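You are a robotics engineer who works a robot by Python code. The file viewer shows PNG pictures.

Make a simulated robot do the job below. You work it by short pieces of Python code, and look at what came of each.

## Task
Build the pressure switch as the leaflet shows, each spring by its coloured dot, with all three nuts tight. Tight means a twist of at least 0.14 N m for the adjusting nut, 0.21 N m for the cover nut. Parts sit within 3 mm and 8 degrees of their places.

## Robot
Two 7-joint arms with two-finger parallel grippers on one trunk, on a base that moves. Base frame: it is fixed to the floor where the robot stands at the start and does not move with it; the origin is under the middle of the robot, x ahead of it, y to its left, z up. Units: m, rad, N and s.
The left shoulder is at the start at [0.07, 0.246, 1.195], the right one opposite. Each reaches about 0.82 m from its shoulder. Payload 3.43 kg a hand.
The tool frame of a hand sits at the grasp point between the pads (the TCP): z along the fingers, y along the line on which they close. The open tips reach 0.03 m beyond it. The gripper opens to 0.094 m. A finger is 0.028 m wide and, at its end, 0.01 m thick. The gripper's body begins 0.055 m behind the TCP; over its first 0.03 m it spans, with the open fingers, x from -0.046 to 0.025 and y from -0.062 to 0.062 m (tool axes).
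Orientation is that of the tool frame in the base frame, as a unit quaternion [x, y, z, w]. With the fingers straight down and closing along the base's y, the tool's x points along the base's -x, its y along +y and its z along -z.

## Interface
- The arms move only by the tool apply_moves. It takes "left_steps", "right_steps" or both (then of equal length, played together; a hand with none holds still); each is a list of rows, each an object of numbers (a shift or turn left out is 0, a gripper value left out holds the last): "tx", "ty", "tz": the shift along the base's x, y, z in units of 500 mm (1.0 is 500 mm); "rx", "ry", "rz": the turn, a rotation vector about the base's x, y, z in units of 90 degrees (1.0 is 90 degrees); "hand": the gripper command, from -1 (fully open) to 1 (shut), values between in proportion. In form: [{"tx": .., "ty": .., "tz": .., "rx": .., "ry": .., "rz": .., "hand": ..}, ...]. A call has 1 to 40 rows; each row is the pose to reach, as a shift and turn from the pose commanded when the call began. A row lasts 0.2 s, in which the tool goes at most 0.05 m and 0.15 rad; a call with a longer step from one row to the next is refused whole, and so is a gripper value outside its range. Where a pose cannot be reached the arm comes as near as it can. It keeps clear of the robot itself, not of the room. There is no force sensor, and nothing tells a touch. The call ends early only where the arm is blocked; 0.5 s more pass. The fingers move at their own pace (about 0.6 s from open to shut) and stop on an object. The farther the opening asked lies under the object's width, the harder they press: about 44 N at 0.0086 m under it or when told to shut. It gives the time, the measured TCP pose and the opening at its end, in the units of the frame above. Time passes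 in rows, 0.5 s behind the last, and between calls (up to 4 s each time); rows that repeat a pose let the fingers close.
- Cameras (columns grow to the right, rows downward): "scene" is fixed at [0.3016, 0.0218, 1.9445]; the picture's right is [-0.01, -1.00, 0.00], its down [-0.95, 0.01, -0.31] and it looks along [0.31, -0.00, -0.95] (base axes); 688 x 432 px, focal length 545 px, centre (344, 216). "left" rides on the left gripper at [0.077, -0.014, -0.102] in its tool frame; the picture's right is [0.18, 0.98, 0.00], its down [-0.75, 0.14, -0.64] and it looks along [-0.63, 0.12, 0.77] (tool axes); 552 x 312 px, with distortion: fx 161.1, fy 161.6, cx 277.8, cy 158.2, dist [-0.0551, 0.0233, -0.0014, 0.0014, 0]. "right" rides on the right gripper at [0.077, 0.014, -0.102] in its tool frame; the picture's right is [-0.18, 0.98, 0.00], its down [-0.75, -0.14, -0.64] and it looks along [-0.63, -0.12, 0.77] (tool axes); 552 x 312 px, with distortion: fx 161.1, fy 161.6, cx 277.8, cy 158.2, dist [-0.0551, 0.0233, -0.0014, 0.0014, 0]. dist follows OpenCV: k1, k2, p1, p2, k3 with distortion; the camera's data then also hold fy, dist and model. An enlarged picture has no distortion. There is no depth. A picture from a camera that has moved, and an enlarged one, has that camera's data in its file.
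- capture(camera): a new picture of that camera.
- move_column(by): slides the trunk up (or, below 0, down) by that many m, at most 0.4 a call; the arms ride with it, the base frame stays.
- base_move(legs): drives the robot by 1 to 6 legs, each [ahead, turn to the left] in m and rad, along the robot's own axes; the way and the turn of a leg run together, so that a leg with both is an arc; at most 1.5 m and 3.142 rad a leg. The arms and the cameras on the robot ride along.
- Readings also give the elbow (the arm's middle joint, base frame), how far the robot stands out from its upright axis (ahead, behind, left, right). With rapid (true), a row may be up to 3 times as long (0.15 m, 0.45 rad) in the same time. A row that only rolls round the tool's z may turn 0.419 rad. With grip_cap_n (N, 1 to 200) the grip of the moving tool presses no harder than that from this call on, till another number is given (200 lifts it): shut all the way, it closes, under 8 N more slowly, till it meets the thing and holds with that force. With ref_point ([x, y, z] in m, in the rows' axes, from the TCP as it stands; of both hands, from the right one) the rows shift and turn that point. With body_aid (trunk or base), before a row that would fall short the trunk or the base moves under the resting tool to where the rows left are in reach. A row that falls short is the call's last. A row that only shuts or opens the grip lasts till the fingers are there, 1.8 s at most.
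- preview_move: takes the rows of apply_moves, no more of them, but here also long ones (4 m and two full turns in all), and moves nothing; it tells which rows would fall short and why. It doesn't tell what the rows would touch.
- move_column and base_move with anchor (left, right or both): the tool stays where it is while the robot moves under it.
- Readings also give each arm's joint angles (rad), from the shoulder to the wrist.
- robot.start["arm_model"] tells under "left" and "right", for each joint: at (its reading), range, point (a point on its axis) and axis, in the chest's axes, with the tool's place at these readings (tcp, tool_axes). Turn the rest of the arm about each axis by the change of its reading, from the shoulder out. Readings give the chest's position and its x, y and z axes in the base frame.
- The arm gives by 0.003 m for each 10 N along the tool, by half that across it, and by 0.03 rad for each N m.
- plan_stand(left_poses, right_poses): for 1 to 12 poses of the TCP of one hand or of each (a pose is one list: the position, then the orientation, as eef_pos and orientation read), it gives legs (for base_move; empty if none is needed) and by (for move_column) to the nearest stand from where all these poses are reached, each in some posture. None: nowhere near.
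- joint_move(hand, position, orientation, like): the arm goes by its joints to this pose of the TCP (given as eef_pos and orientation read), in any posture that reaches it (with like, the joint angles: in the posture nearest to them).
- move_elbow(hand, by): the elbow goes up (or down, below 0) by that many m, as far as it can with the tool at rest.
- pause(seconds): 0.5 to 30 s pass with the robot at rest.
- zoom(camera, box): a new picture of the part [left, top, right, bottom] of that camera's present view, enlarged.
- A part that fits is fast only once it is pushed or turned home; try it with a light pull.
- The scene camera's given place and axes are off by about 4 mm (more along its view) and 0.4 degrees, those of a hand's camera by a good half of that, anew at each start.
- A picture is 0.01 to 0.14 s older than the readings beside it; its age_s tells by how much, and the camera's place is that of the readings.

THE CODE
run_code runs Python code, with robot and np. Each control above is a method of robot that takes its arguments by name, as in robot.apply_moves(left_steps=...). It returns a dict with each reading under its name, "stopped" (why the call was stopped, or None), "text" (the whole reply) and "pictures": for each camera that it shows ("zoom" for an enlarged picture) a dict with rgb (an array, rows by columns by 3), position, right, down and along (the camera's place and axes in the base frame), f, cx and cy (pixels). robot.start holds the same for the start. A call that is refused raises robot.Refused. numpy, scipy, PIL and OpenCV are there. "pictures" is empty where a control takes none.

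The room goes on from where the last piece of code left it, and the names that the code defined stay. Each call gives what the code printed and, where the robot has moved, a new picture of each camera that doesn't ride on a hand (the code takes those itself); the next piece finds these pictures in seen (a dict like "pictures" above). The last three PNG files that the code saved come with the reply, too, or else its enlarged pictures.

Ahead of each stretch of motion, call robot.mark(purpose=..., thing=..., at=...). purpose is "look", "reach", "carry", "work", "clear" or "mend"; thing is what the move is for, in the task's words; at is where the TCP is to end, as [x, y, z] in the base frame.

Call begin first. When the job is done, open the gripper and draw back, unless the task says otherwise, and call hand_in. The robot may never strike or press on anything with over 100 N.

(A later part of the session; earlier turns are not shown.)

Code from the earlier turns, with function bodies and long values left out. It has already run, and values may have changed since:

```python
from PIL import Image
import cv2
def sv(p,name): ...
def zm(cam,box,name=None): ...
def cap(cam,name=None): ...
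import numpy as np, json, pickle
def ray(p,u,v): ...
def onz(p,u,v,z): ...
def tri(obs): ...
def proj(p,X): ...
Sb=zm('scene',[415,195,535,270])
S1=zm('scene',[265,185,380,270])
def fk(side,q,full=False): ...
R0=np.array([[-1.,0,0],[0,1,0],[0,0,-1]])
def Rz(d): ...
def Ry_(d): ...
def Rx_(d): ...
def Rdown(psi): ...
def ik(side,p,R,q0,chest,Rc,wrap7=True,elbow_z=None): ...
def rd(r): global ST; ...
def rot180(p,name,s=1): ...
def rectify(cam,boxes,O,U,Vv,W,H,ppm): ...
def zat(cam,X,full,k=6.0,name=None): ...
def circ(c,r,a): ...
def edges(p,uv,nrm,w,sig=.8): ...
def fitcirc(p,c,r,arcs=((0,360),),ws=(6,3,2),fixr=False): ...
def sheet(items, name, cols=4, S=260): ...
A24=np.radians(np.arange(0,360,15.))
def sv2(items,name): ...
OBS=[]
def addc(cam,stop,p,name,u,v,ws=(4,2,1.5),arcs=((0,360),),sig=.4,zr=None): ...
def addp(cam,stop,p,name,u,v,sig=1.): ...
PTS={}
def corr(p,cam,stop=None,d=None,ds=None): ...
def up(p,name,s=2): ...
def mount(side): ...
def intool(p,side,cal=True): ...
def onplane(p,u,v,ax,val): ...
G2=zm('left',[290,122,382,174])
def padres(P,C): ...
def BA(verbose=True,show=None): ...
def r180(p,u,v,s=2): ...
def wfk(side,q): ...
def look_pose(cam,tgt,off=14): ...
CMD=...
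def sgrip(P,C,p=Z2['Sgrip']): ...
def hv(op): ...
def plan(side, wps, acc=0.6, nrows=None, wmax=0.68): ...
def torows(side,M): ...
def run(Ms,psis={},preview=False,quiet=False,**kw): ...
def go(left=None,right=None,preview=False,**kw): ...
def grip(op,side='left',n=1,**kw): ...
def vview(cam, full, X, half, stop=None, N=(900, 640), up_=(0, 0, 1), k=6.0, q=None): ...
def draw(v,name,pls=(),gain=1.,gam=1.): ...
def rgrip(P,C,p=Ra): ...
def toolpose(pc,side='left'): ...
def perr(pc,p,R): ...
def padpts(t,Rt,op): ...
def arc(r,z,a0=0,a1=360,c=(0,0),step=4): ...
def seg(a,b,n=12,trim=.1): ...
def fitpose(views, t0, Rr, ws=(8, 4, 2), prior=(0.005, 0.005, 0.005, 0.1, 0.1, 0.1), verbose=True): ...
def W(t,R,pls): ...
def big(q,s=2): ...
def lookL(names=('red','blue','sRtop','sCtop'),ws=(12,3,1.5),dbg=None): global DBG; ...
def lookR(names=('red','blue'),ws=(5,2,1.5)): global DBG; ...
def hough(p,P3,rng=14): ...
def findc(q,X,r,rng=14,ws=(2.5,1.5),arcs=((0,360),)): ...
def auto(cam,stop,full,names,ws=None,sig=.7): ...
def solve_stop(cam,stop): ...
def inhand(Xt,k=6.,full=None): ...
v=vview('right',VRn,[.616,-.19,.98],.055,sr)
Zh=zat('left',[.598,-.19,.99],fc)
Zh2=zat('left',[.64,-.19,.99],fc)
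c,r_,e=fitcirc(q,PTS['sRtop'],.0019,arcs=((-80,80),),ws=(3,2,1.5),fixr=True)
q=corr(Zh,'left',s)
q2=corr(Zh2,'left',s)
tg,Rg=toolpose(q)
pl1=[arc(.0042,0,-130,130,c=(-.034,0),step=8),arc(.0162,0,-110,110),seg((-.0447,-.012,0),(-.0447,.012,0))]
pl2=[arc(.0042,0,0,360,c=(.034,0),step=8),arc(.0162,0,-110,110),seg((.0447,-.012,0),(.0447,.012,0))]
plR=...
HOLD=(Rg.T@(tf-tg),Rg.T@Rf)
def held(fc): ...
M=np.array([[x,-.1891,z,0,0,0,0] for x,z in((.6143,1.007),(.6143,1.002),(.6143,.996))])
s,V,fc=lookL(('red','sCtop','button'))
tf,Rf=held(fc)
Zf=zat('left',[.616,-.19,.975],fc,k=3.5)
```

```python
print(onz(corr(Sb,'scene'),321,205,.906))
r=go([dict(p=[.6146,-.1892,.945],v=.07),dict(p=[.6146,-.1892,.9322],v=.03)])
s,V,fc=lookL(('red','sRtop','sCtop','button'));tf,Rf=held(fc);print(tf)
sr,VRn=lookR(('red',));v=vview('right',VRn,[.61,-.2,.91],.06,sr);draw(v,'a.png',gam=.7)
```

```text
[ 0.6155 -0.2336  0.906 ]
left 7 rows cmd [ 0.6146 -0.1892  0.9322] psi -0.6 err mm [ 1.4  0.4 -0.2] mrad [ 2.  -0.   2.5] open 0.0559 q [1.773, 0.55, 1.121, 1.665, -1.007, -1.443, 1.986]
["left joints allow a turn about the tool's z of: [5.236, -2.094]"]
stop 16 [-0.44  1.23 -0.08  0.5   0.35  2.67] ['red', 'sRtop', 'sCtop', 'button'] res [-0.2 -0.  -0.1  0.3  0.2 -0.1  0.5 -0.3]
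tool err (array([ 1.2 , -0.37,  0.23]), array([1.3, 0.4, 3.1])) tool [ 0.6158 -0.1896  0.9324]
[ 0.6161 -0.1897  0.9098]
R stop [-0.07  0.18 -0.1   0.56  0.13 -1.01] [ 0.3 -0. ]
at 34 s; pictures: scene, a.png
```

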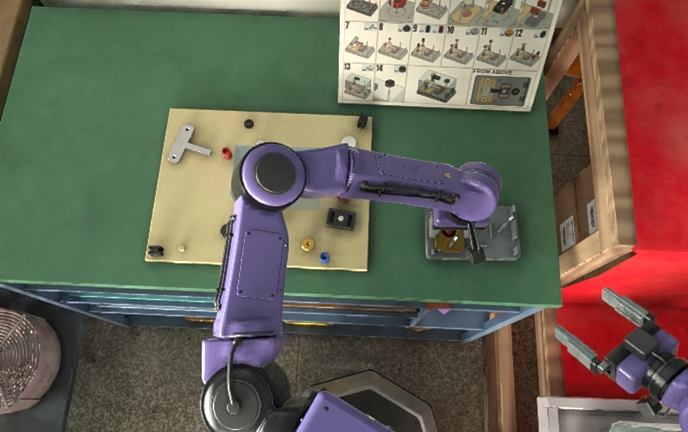

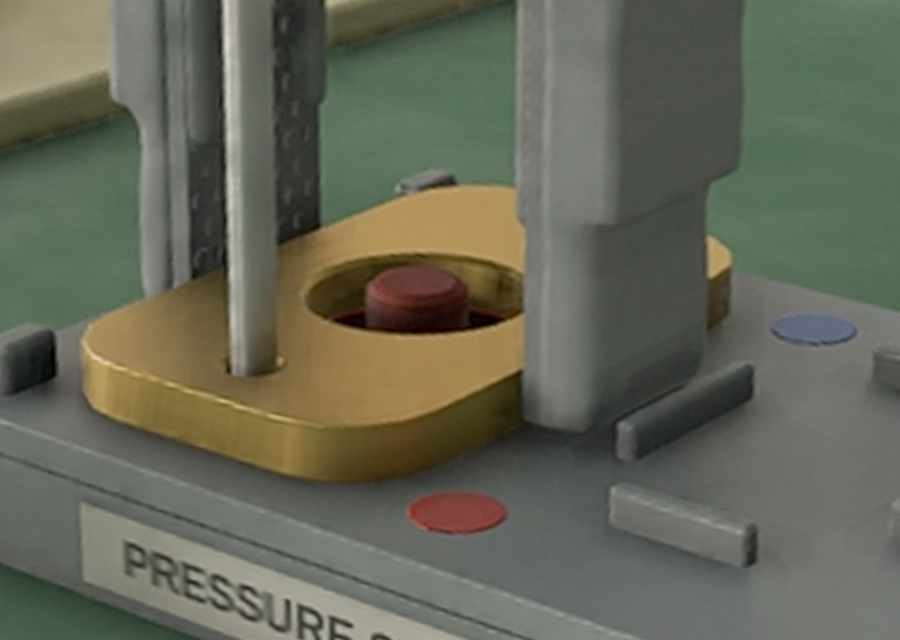

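```python
robot.mark(purpose='clear',thing='flange (yellow plate)',at=[0.615,-0.189,1.03])
r=grip(.061)
robot.mark(purpose='reach',thing='piston (white)',at=[0.807,0.0085,0.931])
x0,y0,_=CMD['left'][0]
wp=[dict(p=[x0,y0,1.035],b=.02),dict(p=[.8058,.009,1.01],b=.04,psi=0,op=.044),dict(p=[.8058,.009,.947],v=.12)]
r=go(wp)
s,V,fc=lookL(('wash2','seat2','wash1'),dbg='c.png');tg,Rg=toolpose(fc)
Zp=zat('left',[.807,.0085,.905],fc);q=corr(Zp,'left',s)
sr,VRn=lookR();v=vview('right',VRn,[.807,.0085,.91],.04,sr)
plL=[arc(.0142,0,0,360),arc(.015,-.0008,-70,70),arc(.015,-.017,140,220)]
plR=[arc(.0146,-.0004,-40,120),arc(.015,-.017,160,280)]
tp_,Rp_=fitpose([(q,plL,1),(v,plR,3)],[.807,.0085,.909],np.eye(3),ws=(5,3,1.5),prior=(5e-3,5e-3,5e-3,1e-4,1e-4,1e-4))
draw(v,'a.png',W(tp_,Rp_,plR),gam=.7);draw(big(q),'b.png',W(tp_,Rp_,plL))
```

```text
left 1 rows cmd [ 0.6146 -0.1892  0.9322] psi -0.6 err mm [ 1.4  0.3 -0.4] mrad [ 2.  -0.   2.5] open 0.0606 q [1.773, 0.548, 1.121, 1.663, -1.005, -1.443, 1.984]
["left joints allow a turn about the tool's z of: [5.236, -2.094]"]
left 12 rows cmd [0.8058 0.009  0.947 ] psi 0 err mm [0.6 0.3 1.1] mrad [-2. -2. -4.] open 0.0441 q [1.749, 0.949, 1.136, 1.337, -0.935, -1.566, 1.332]
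["left joints allow a turn about the tool's z of: [4.363, -1.745]"]
stop 17 [ 0.    0.61 -1.37 -0.56  0.18 -0.4 ] ['wash2', 'seat2', 'wash1'] res [ 0.2 -0.6 -0.6  0.1  0.4  0.2]
tool err (array([1.92, 0.61, 0.1 ]), array([-2.4,  0.2, -1.9])) tool [0.8077 0.0096 0.9471]
R stop [ 0.05  0.2  -0.09  0.58 -0.39 -0.51] [-0.7 -0.6  1.3  0.7]
fit [0.8078 0.0089 0.9092] rot deg [-0. -0.  0.] med res 0.63
at 38 s; pictures: scene, c.png, a.png, b.png
```

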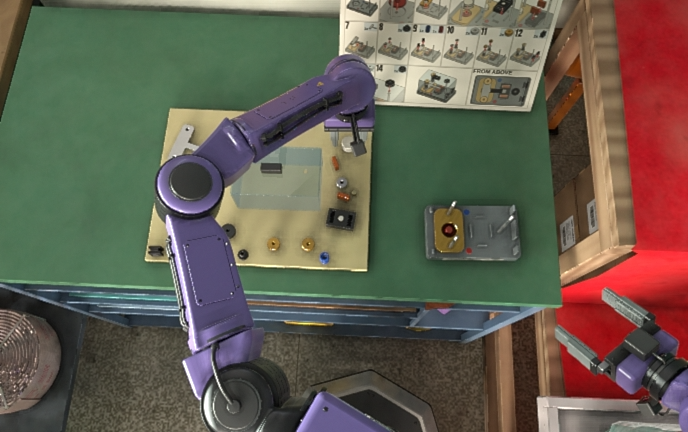

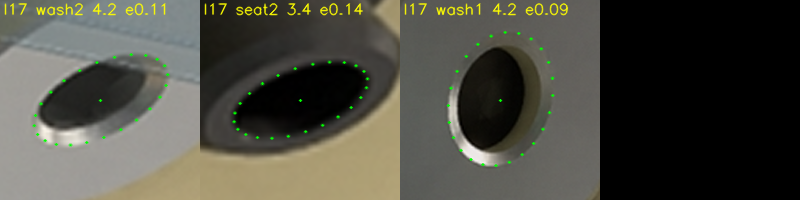

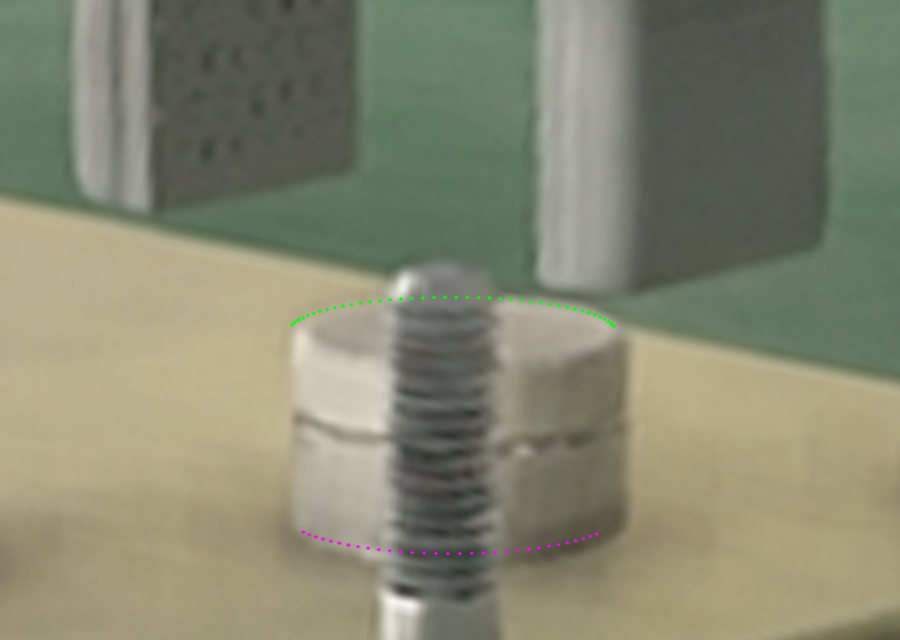

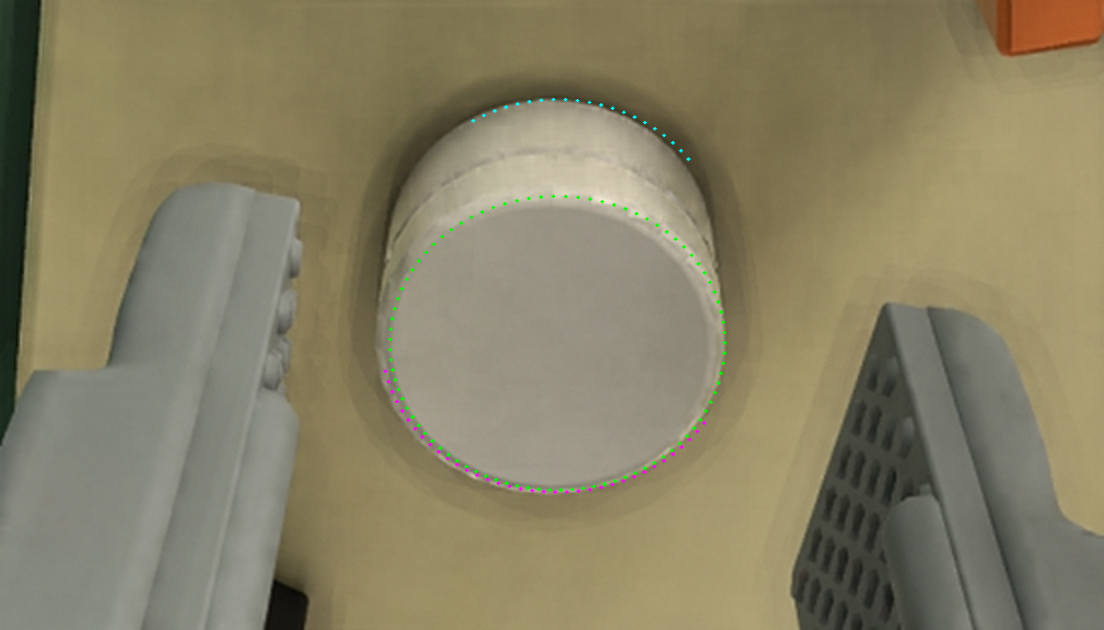

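```python
print(fitcirc(q,[.8077,.0085,.9085],.0147,arcs=((-100,100),),ws=(3,2,1.5)),fitcirc(q,[.8077,.0085,.8915],.0147,arcs=((130,230),),ws=(4,2,1.5)),fitcirc(q,[.8077,.0085,.9092],.0135,ws=(2,1.5)))
Z17={'con':zat('left',[.763,.037,.9],fc),'grom':zat('left',[.855,-.02,.905],fc)};s17=s
r=go([dict(p=[.8057,.0079,.931],op=.039,v=.06)])
r=grip(0.,grip_cap_n=25)
s,V,fc=lookL(('wash2','seat2','wash1'));tg,Rg=toolpose(fc)
zt=(Rg.T@(np.array([.8075,.0085,.9092])-tg))[2];print('top in tool z',zt)
p=inhand([0,0,zt],full=V);print(findc(p,np.array([0,0,zt]),.0135),fitcirc(p,[0,0,zt+.0177],.0147,arcs=((-45,45),),ws=(5,3,1.5),fixr=True))
up(p,'a.png')
Sb2=zm('scene',[415,195,535,270],'b.png')
```

```text
(array([0.8081, 0.0083, 0.9085]), np.float64(0.0148175882983493), 0.13933746847019807) (array([0.808 , 0.0083, 0.8915]), np.float64(0.014826915940445686), 0.09025964542794564) (array([0.808 , 0.0083, 0.9092]), np.float64(0.013501706587815174), 0.17756327280923495)
left 2 rows cmd [0.8057 0.0079 0.931 ] psi 0 err mm [0.9 0.8 1.5] mrad [-2. -2. -4.] open 0.0391 q [1.724, 0.941, 1.124, 1.328, -0.955, -1.522, 1.314]
["left joints allow a turn about the tool's z of: [4.363, -1.745]"]
left 1 rows cmd [0.8057 0.0079 0.931 ] psi 0 err mm [1.3 0.6 1.6] mrad [-2. -2. -4.] open 0.0283 q [1.724, 0.941, 1.124, 1.326, -0.951, -1.524, 1.312]
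["left joints allow a turn about the tool's z of: [4.363, -1.745]"]
stop 18 [-0.5   0.15 -1.56 -0.48  0.1   0.6 ] ['wash2', 'seat2', 'wash1'] res [ 0.2 -0.6 -0.1 -0.   0.   0.1]
tool err (array([1.61, 1.47, 0.79]), array([-3.3,  0.3, -1.8])) tool [0.8073 0.0094 0.9318]
top in tool z 0.0225910905007393
(array([-0.0009, -0.0002,  0.0226]), np.float64(0.013572143475026815), 0.3806973272305461) (array([-0.0008, -0.0002,  0.0403]), 0.0147, 0.10707793811228718)
at 40 s; pictures: scene, a.png, b.png
```

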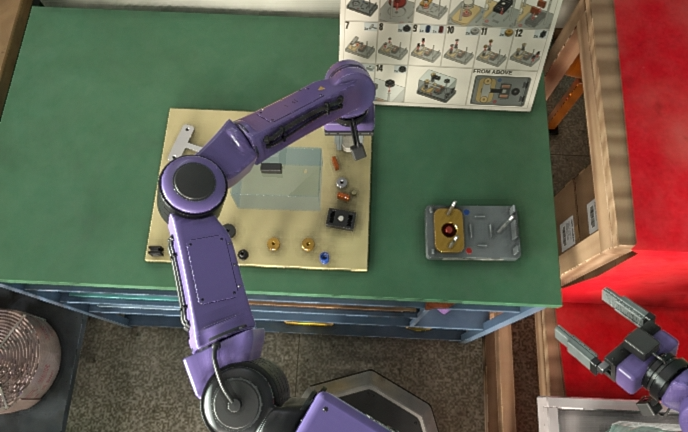

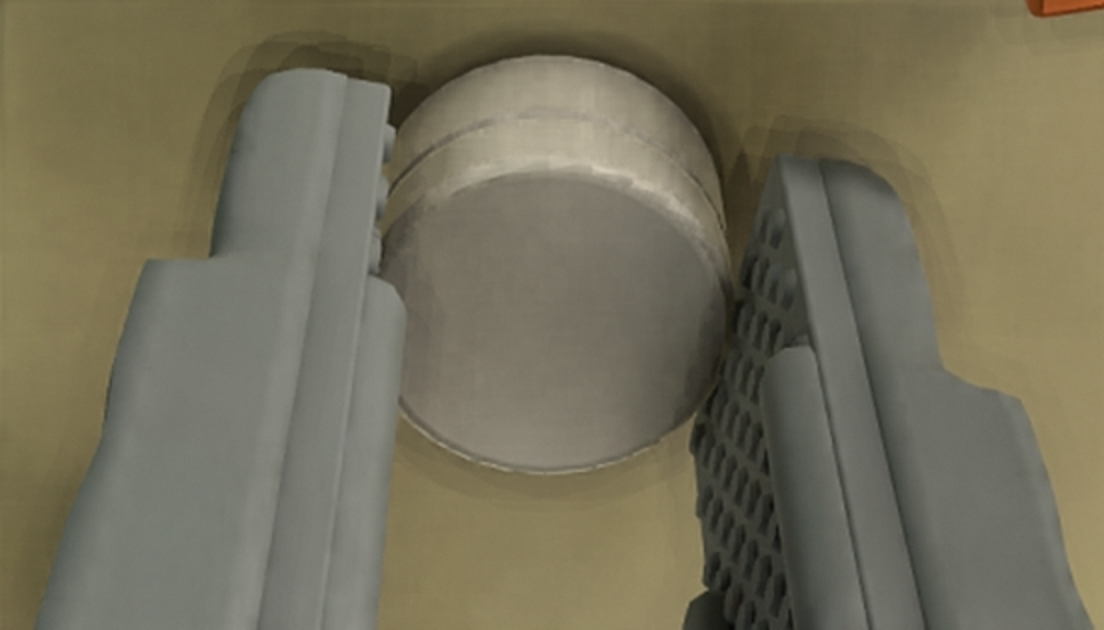

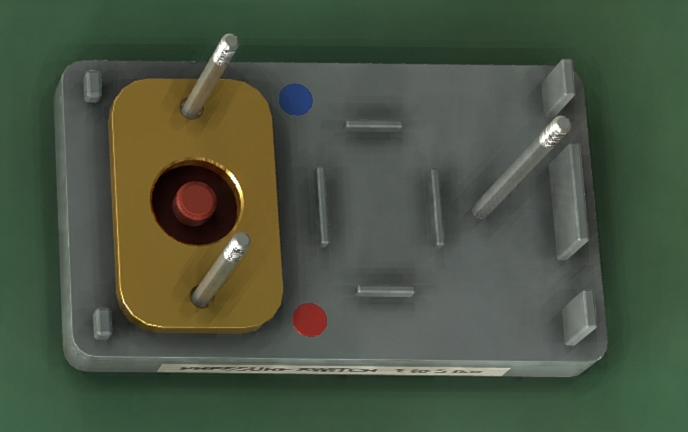

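```python
HOLD=(np.array([-.00085,-.0002,.0226]),R0.T)
robot.mark(purpose='carry',thing='piston (white)',at=[0.6152,-0.1896,0.942])
x0,y0,_=CMD['left'][0]
r=go([dict(p=[x0,y0,1.0],b=.04),dict(p=[.66,-.14,1.035],b=.04),dict(p=[.6136,-.1893,1.035],b=.02),dict(p=[.6136,-.1893,.953],v=.12)])
s,V,fc=lookL(('red','blue','sRtop','sCtop'));tp_,Rp_=held(fc);print('piston top',tp_)
Zp=zat('left',[.612,-.19,.92],fc);q=corr(Zp,'left',s)
print('bore',fitcirc(q,[.6161,-.1898,.9095],.0162,arcs=((120,160),(195,250)),ws=(4,2,1.5),fixr=True))
print('piston bottom',fitcirc(q,tp_-[0,0,.0177],.0148,arcs=((120,160),(195,250)),ws=(3,2,1.5),fixr=True))
sr,VRn=lookR();v=vview('right',VRn,[.616,-.19,.92],.035,sr)
pl=[circ(tp_-[0,0,.0177],.0148,A24),circ([.6161,-.1898,.9095],.0162,A24)]
draw(v,'a.png',pl,gam=.7);draw(big(q),'b.png',pl)
```

```text
left 13 rows cmd [ 0.6136 -0.1893  0.953 ] psi 0 err mm [-1.3 -1.1 -0.4] mrad [-4. -2. -6.] open 0.0283 q [1.812, 0.555, 1.136, 1.684, -0.967, -1.48, 2.011]
["left joints allow a turn about the tool's z of: [5.236, -2.094]"]
stop 19 [-0.08 -0.04 -0.07  0.15  0.02  0.37] ['red', 'blue', 'sRtop', 'sCtop'] res [-0.3 -0.2  0.7  0.2 -0.2 -0.   0.  -0. ]
tool err (array([-1.25, -2.04, -0.34]), array([-2.9, -0.9, -2.1])) tool [ 0.6123 -0.1913  0.9527]
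piston top [ 0.6132 -0.1916  0.9301]
bore (array([ 0.6158, -0.1906,  0.9095]), 0.0162, 0.23414001969754367)
piston bottom (array([ 0.6133, -0.1916,  0.9124]), 0.0148, 0.2612462899738735)
R stop [ 0.42  0.01  0.35  0.72 -0.75 -1.05] [-0.5 -0.1  0.8  0.4]
at 43 s; pictures: scene, a.png, b.png
```

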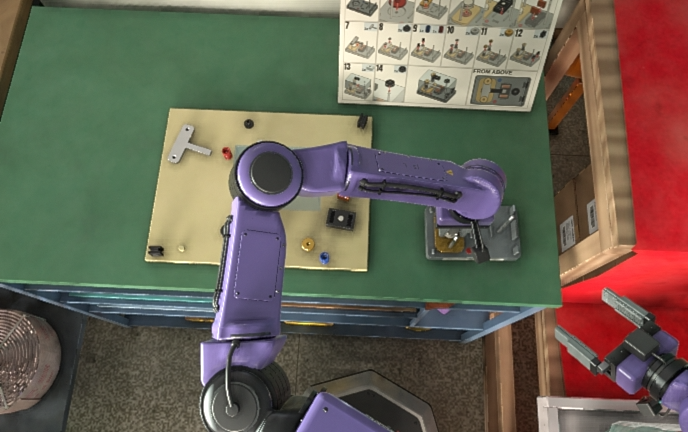

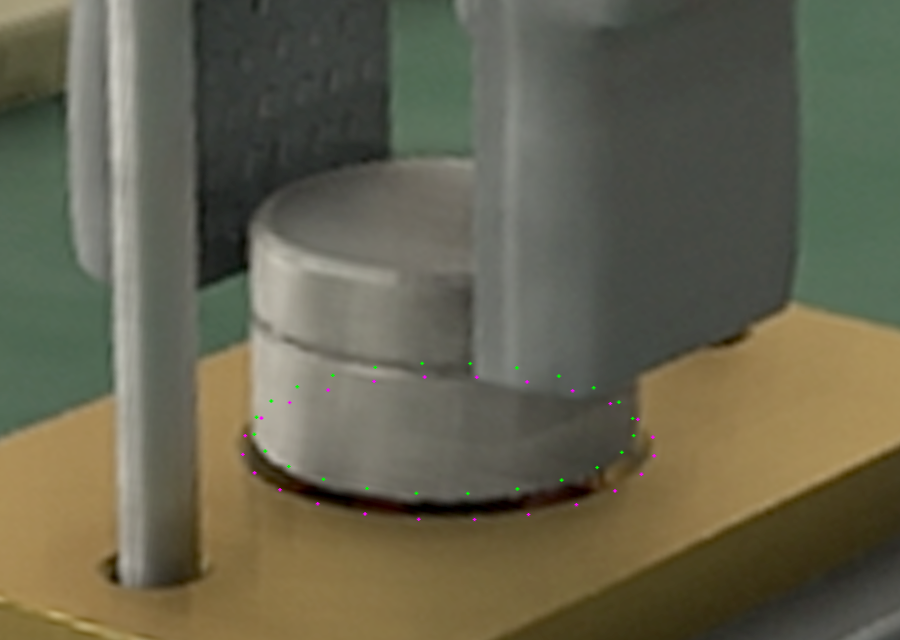

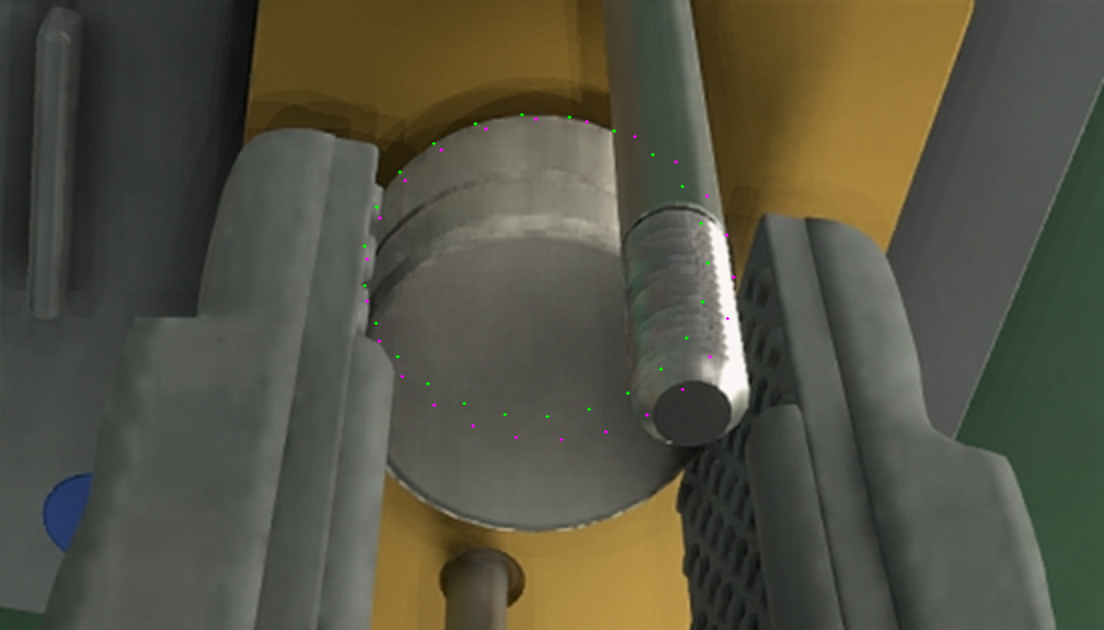

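```python
qs=corr(Sb2,'scene');print('bore',findc(qs,np.array([.6161,-.1898,.9095]),.0162,rng=5),'boss',findc(qs,np.array([.6161,-.1898,.9105]),.006,rng=5),'red',findc(qs,PTS['red'],.006,rng=5)[0]-PTS['red'])
x0,y0,z0=CMD['left'][0]
r=go([dict(p=[x0+.0027,y0+.0016,z0],v=.02)])
s,V,fc=lookL(('red','blue','sRtop','sCtop'));tp_,Rp_=held(fc);print('piston top',tp_)
Zp=zat('left',[.612,-.19,.92],fc);q=corr(Zp,'left',s)
pl=[circ(tp_-[0,0,.0177],.0148,A24),circ([.6161,-.1898,.9095],.0162,A24)];draw(big(q),'b.png',pl)
```

```text
bore (array([ 0.6161, -0.1898,  0.9095]), np.float64(0.01612208019305876), 0.2925190177404192) boss (array([ 0.6152, -0.1891,  0.9105]), np.float64(0.006298512102736055), 0.35063913083243536) red [-0.      0.0001 -0.    ]
left 1 rows cmd [ 0.6163 -0.1877  0.953 ] psi 0 err mm [ 0.1  0.  -1. ] mrad [-4.  2.  0.] open 0.0283 q [1.812, 0.562, 1.134, 1.677, -0.962, -1.48, 1.998]
["left joints allow a turn about the tool's z of: [5.236, -2.094]"]
stop 20 [-1.22 -1.03 -0.76 -0.39  0.65 -0.44] ['red', 'blue', 'sRtop', 'sCtop'] res [-0.2 -0.2 -0.9 -1.   0.3  0.3  0.2 -0. ]
tool err (array([ 0.4 , -1.63, -0.96]), array([-2.7,  1.5, -1.2])) tool [ 0.6167 -0.1893  0.952 ]
piston top [ 0.6175 -0.1896  0.9294]
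at 44 s; pictures: scene, b.png
```

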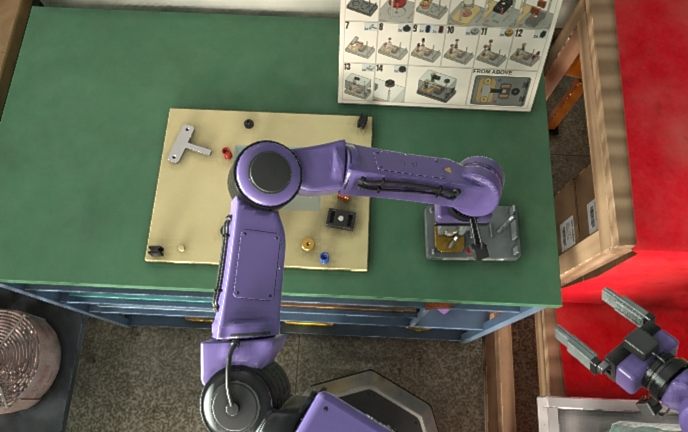

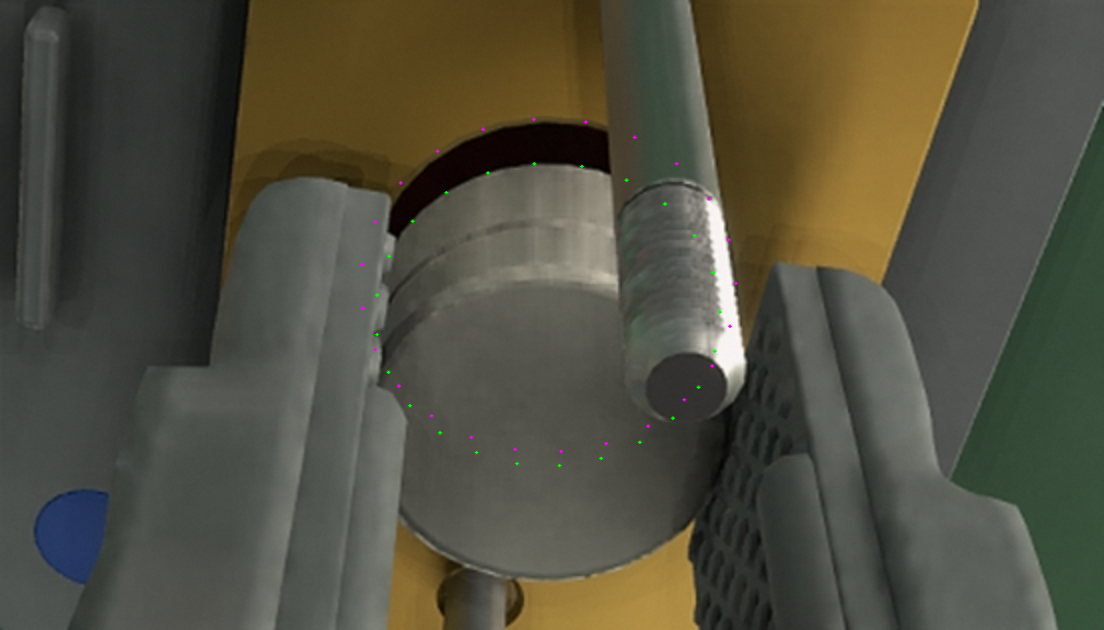

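```python
x0,y0,z0=CMD['left'][0]
M=np.array([[x0-.0012,y0-.0002,z,0,0,0,0] for z in(.9528,.9505,.947,.9435)]);r=run({'left':M})
s,V,fc=lookL(('red','blue','sRtop','sCtop'));tp_,Rp_=held(fc);print('piston top',tp_)
Zp=zat('left',[.612,-.19,.915],fc);q=corr(Zp,'left',s)
sr,VRn=lookR();v=vview('right',VRn,[.616,-.19,.915],.035,sr)
pl=[circ(tp_,.0135,A24),circ([.6161,-.1898,.9095],.0162,A24)];draw(big(q),'b.png',pl);draw(v,'a.png',pl,gam=.7)
```

```text
left 4 rows cmd [ 0.6151 -0.1879  0.9435] psi 0 err mm [-1.6 -0.2  0.4] mrad [-2.  0.  0.] open 0.0283 q [1.801, 0.557, 1.124, 1.679, -0.981, -1.459, 1.997]
["left joints allow a turn about the tool's z of: [5.236, -2.094]"]
stop 21 [ 0.16 -0.59  0.29 -0.37 -0.22 -0.01] ['red', 'blue', 'sRtop', 'sCtop'] res [ 0.   0.2 -0.5  0.   0.1 -0.3 -0.   0.1]
tool err (array([-0.22, -1.06,  0.41]), array([-2.1,  1.7, -1.1])) tool [ 0.6149 -0.189   0.9439]
piston top [ 0.6157 -0.1892  0.9213]
R stop [ 0.35 -0.01  0.32  0.68 -0.84 -1.01] [-0.5 -0.4  0.8  0.7]
at 45 s; pictures: scene, b.png, a.png
```

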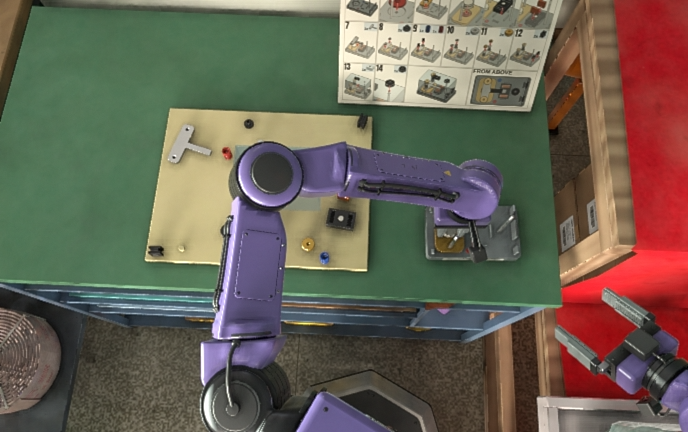

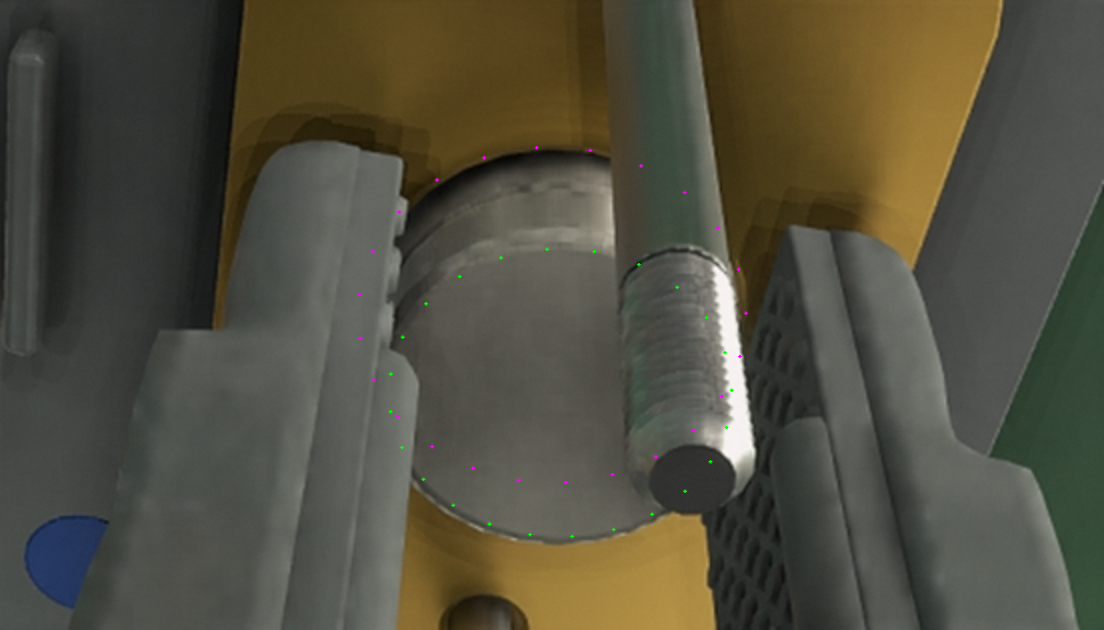

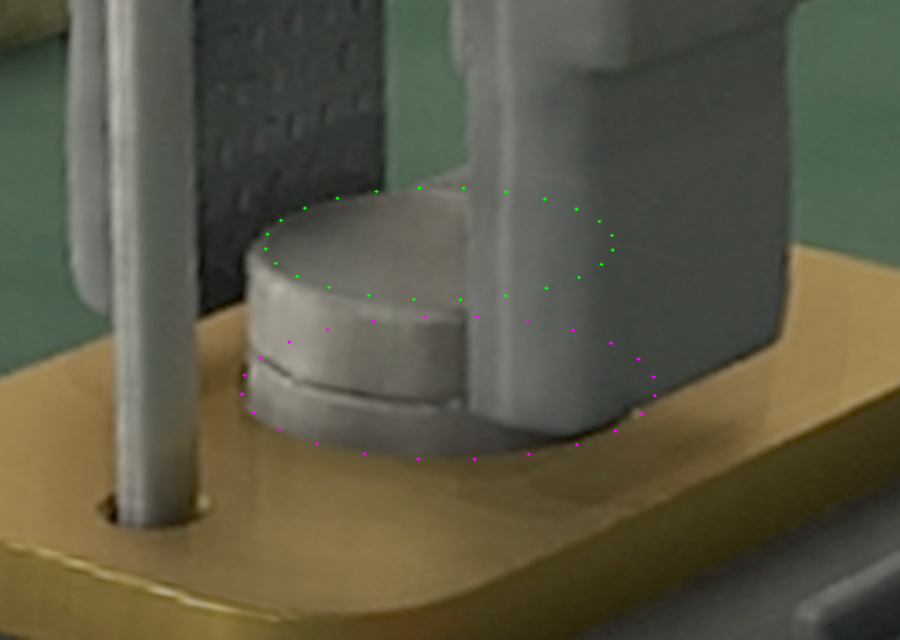

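```python
x0,y0,z0=CMD['left'][0]
r=go([dict(p=[x0,y0,.9405],v=.02)])
s,V,fc=lookL(('red','blue','sRtop','sCtop'));tp_,Rp_=held(fc);print('piston top',tp_)
robot.mark(purpose='clear',thing='piston (white)',at=[0.615,-0.188,1.03])
r=grip(.039)
s,V,fc=lookL(('red','sRtop','sCtop'))
Zp=zat('left',[.612,-.19,.915],fc);q=corr(Zp,'left',s)
sr,VRn=lookR(('red',));v=vview('right',VRn,[.616,-.19,.915],.035,sr)
plL=[arc(.0135,0,190,520),arc(.0148,-.0012,-70,70)];plR=[arc(.0135,0,30,230),arc(.0148,-.0072,140,230)]
tp_,Rp_=fitpose([(q,plL,1),(v,plR,3)],[.6158,-.1894,.9203],np.eye(3),ws=(4,2,1.5),prior=(5e-3,5e-3,5e-3,1e-4,1e-4,1e-4))
draw(big(q),'b.png',W(tp_,Rp_,plL));draw(v,'a.png',W(tp_,Rp_,plR),gam=.7)
```

```text
left 1 rows cmd [ 0.6151 -0.1879  0.9405] psi 0 err mm [-0.7 -0.1  2.5] mrad [-4. -2. -2.] open 0.0283 q [1.799, 0.557, 1.122, 1.677, -0.986, -1.454, 1.995]
["left joints allow a turn about the tool's z of: [5.236, -2.094]"]
stop 22 [ 0.52  0.53 -1.04  0.16  0.28 -0.18] ['red', 'blue', 'sRtop', 'sCtop'] res [ 0.2  0.1 -0.4 -0.4 -0.   0.2  0.2 -0.1]
tool err (array([-0.08, -1.06,  2.18]), array([-4.2, -0.6, -0.9])) tool [ 0.615  -0.189   0.9427]
piston top [ 0.6159 -0.1893  0.9201]
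left 1 rows cmd [ 0.6151 -0.1879  0.9405] psi 0 err mm [-1.3 -1.3 -1.3] mrad [ 4. -2. -2.] open 0.0398 q [1.798, 0.55, 1.119, 1.672, -0.984, -1.457, 1.997]
["left joints allow a turn about the tool's z of: [5.236, -2.094]"]
stop 23 [ 0.09 -0.4   0.99 -0.15  0.2  -0.1 ] ['red', 'sRtop', 'sCtop'] res [-0.3 -0.1  0.2  0.3 -0.1 -0.1]
tool err (array([ 0.22, -1.3 , -0.45]), array([ 3.4,  0.1, -1. ])) tool [ 0.6153 -0.1892  0.94  ]
R stop [-0.02 -0.39 -0.78 -0.24  0.54 -1.41] [-0.  -0.3]
fit [ 0.616  -0.1892  0.9202] rot deg [ 0. -0.  0.] med res 0.43
at 47 s; pictures: scene, b.png, a.png
```

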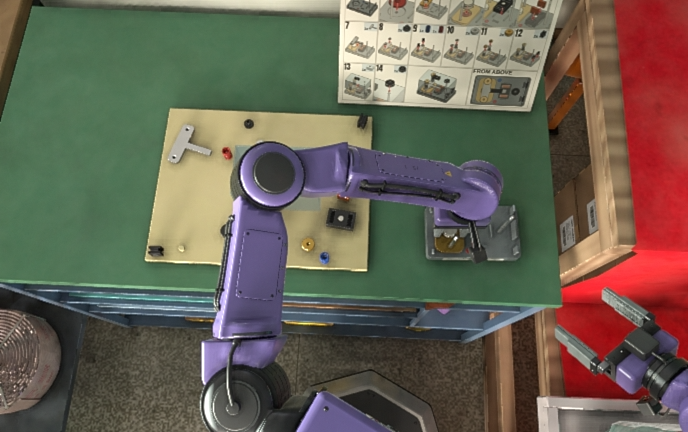

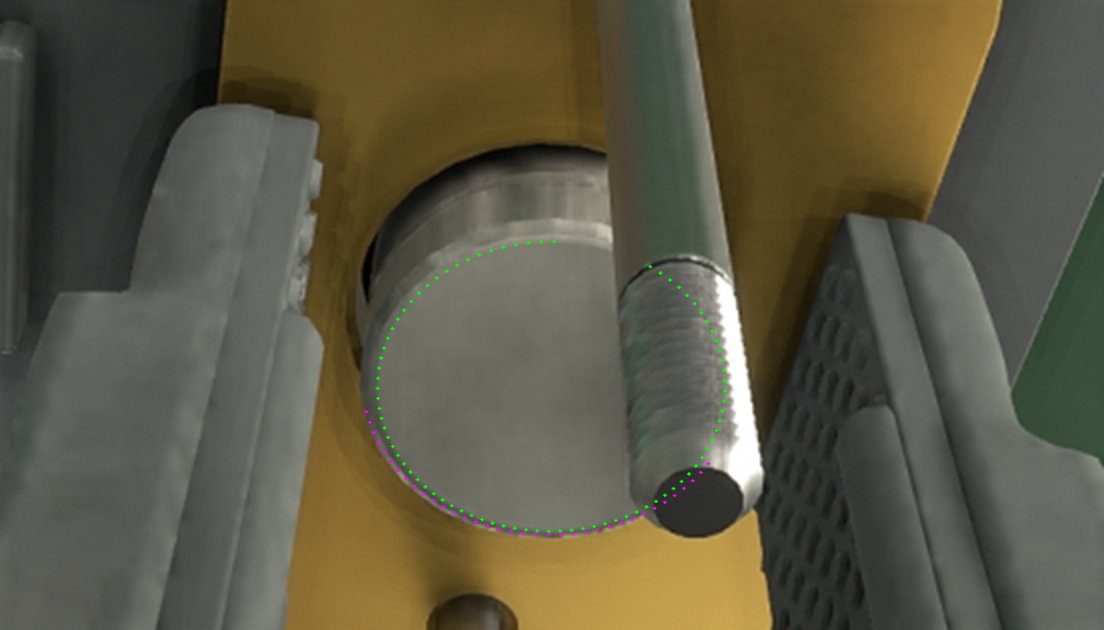

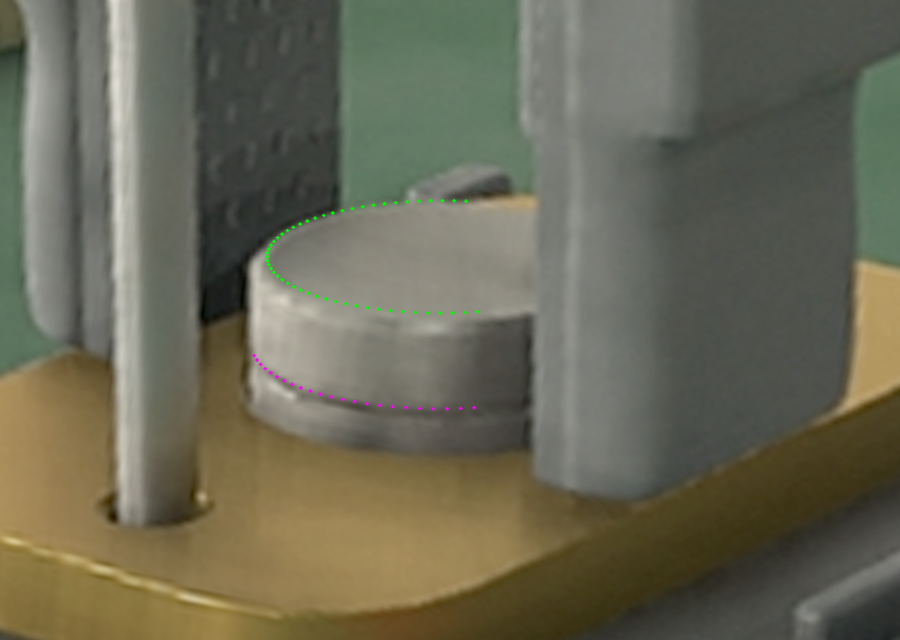

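```python
def ortho(pics,c,half,z,ppm=12000,yaw=0):
    # top view at height z; picture up = +x (rotated by yaw), right = -y
    n=int(2*half*ppm);g=(np.arange(n)-n/2+.5)/ppm;gu,gv=np.meshgrid(g,g)
    ex,ey=Rz(yaw)[:,0],Rz(yaw)[:,1];X=np.array([c[0],c[1],z])-gv.reshape(-1,1)*ex-gu.reshape(-1,1)*ey
    out=np.zeros((n,n,3),np.uint8);best=np.zeros((n,n))
    for p in pics:
        w=proj(p,X).reshape(n,n,2).astype(np.float32);h_,w_=p['rgb'].shape[:2];im=cv2.remap(p['rgb'],w[...,0],w[...,1],cv2.INTER_CUBIC)
        m=np.minimum(np.minimum(w[...,0],w_-1-w[...,0]),np.minimum(w[...,1],h_-1-w[...,1]));sel=m>best;out[sel]=im[sel];best[sel]=m[sel]
    return out
def grid(im,half,ppm=12000,step=.005,gam=.7):
    im=(255*(im/255.)**gam).astype(np.uint8).copy();n=im.shape[0]
    for a_ in np.arange(-int(half/step),int(half/step)+1):
        k=int(round(n/2-.5+a_*step*ppm))
        for b_ in np.arange(-int(half/step),int(half/step)+1):
            j=int(round(n/2-.5+b_*step*ppm));cv2.circle(im,(k,j),1,(0,255,0) if (a_ and b_) else (255,0,255),-1)
        cv2.putText(im,str(int(round(-a_*step*1e3))),(k-8,12),0,.35,(255,255,0),1);cv2.putText(im,str(int(round(-a_*step*1e3))),(2,k+4),0,.35,(255,255,0),1)
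    return im
def tilesat(cam,stop,full,pts): 
    fc=corr(full,cam,stop);return [corr(zat(cam,X,fc),cam,stop) for X in pts]
BY=-.62;BC=np.array([.6161,-.1898])
def B(x,y,z=.9015): return np.r_[BC+(Rz(BY)@[x,y,0])[:2],z]
TL=tilesat('left',s,V,[B(x,y) for x in(-.035,-.012,.01,.035) for y in(-.045,-.08,-.13)]);TLs=s
ims=[grid(ortho(TL,B(0,-.065),.04,.9065,yaw=BY),.04)[:,:],grid(ortho([qs],B(0,-.065),.04,.9065,yaw=BY),.04)]
Image.fromarray(ims[0]).save('a.png');Image.fromarray(ims[1]).save('b.png')
vR=vview('right',VRn,B(0,-.09,.91),.065,sr,N=(1100,640));draw(vR,'c.png',gam=.7)
```

```text
at 47 s; pictures: a.png, b.png, c.png
```

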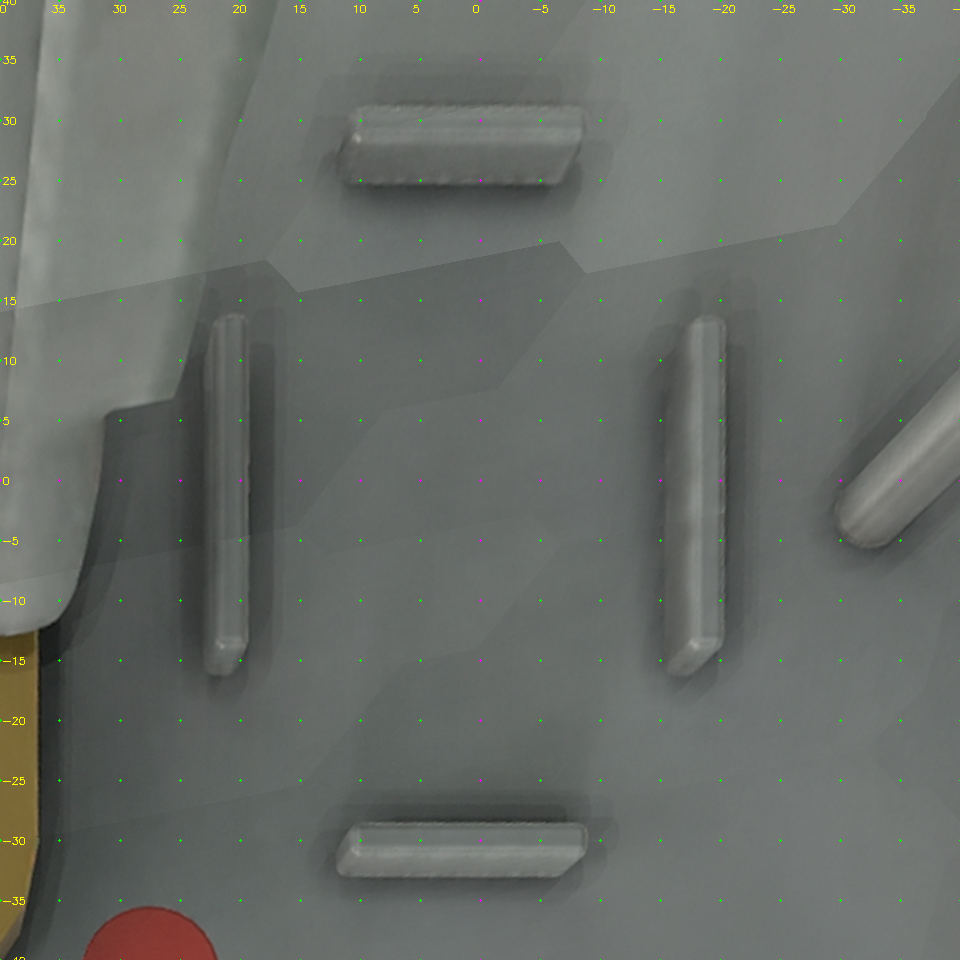

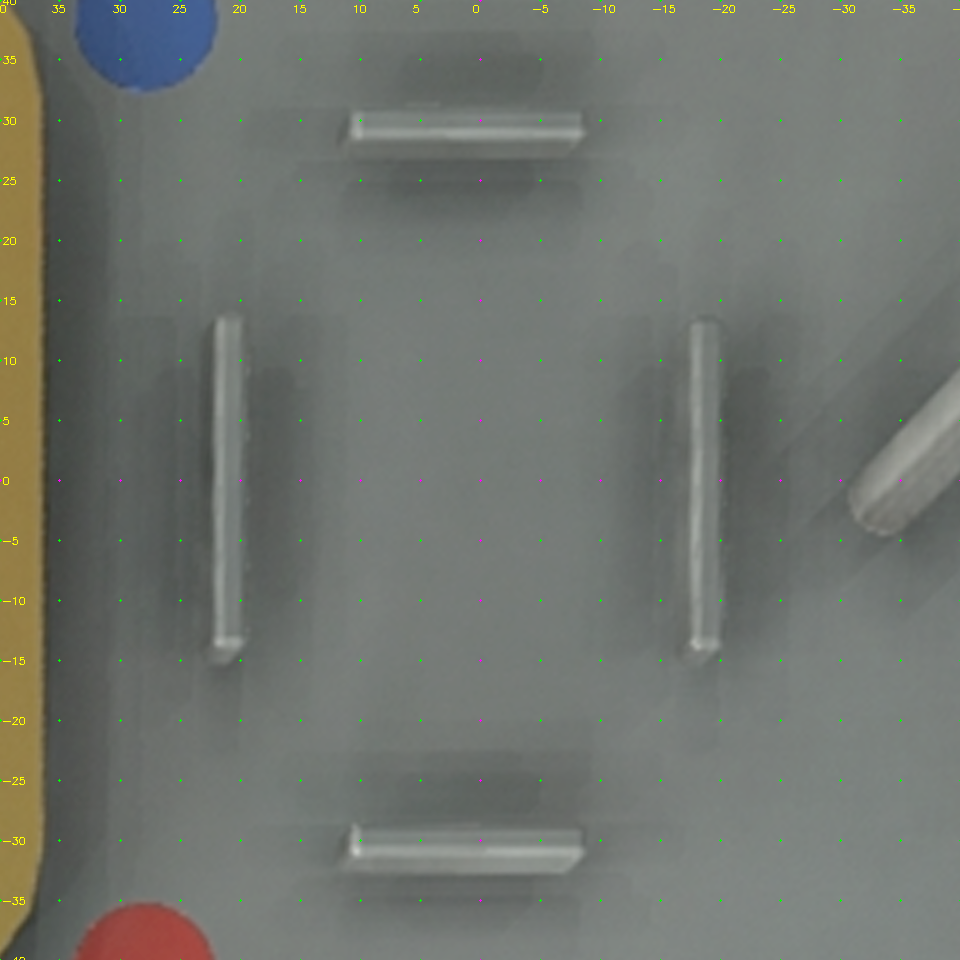

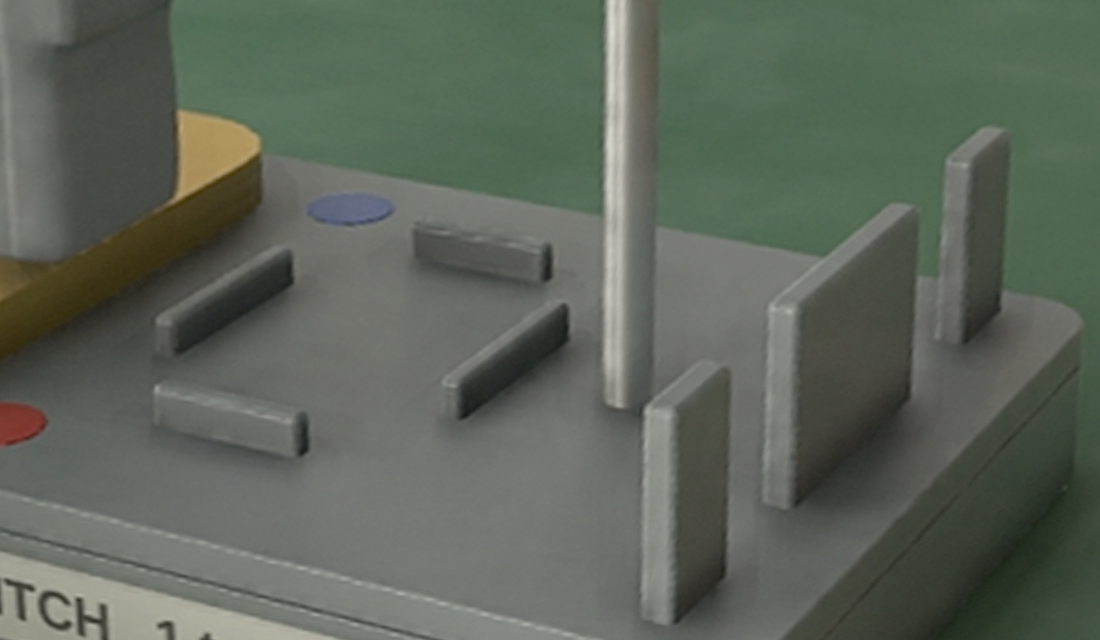

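```python
def boxedges(p,t,R,h,c=(0,0,0),ch=.0003,n=10,trim=.12,only=None):
    # visible edges of a box (half sizes h, centre c in the part frame)
    o=R.T@(p['position']-t)-np.array(c);h=np.array(h,float);out=[]
    for ax in range(3):
        i,j=[k for k in range(3) if k!=ax]
        for si in(-1,1):
            for sj in(-1,1):
                vi,vj=si*o[i]>h[i],sj*o[j]>h[j]
                if not(vi or vj): continue
                if only=='sil' and vi and vj: continue
                a_=np.zeros(3);a_[i]=si*(h[i]-ch);a_[j]=sj*(h[j]-ch);b_=a_.copy();a_[ax]=-h[ax];b_[ax]=h[ax]
                out.append(seg(a_+c,b_+c,n,trim))
    return out
Lb_=tilesat('left',s,V,[PTS['button']])[0];vb=vview('right',VRn,[.64,.025,.9],.045,sr);S1c=corr(S1,'scene');G2c=corr(G2,'left',1)
t0=np.array([.6404,.0246,.899]);Rb0=Rz(-8+90);hb=[.028,.018,.008]
vs=[(p,boxedges(p,t0,Rb0,hb,only='sil')+[arc(.005,.0092)],sc) for p,sc in((Lb_,1),(vb,2.5),(S1c,1))]
tb,Rb_=fitpose(vs,t0,Rb0,ws=(8,4,2),prior=(5e-3,5e-3,5e-3,1e-4,1e-4,.1))
for (p,pl,sc),nm in zip(vs,'abc'): draw(big(p) if sc==1 else p,nm+'.png',[np.vstack(W(tb,Rb_,boxedges(p,tb,Rb_,hb)))],gam=.6)
```

```text
fit [0.6409 0.0246 0.8992] rot deg [ 0.   -0.   79.24] med res 0.52
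at 47 s; pictures: a.png, b.png, c.png
```

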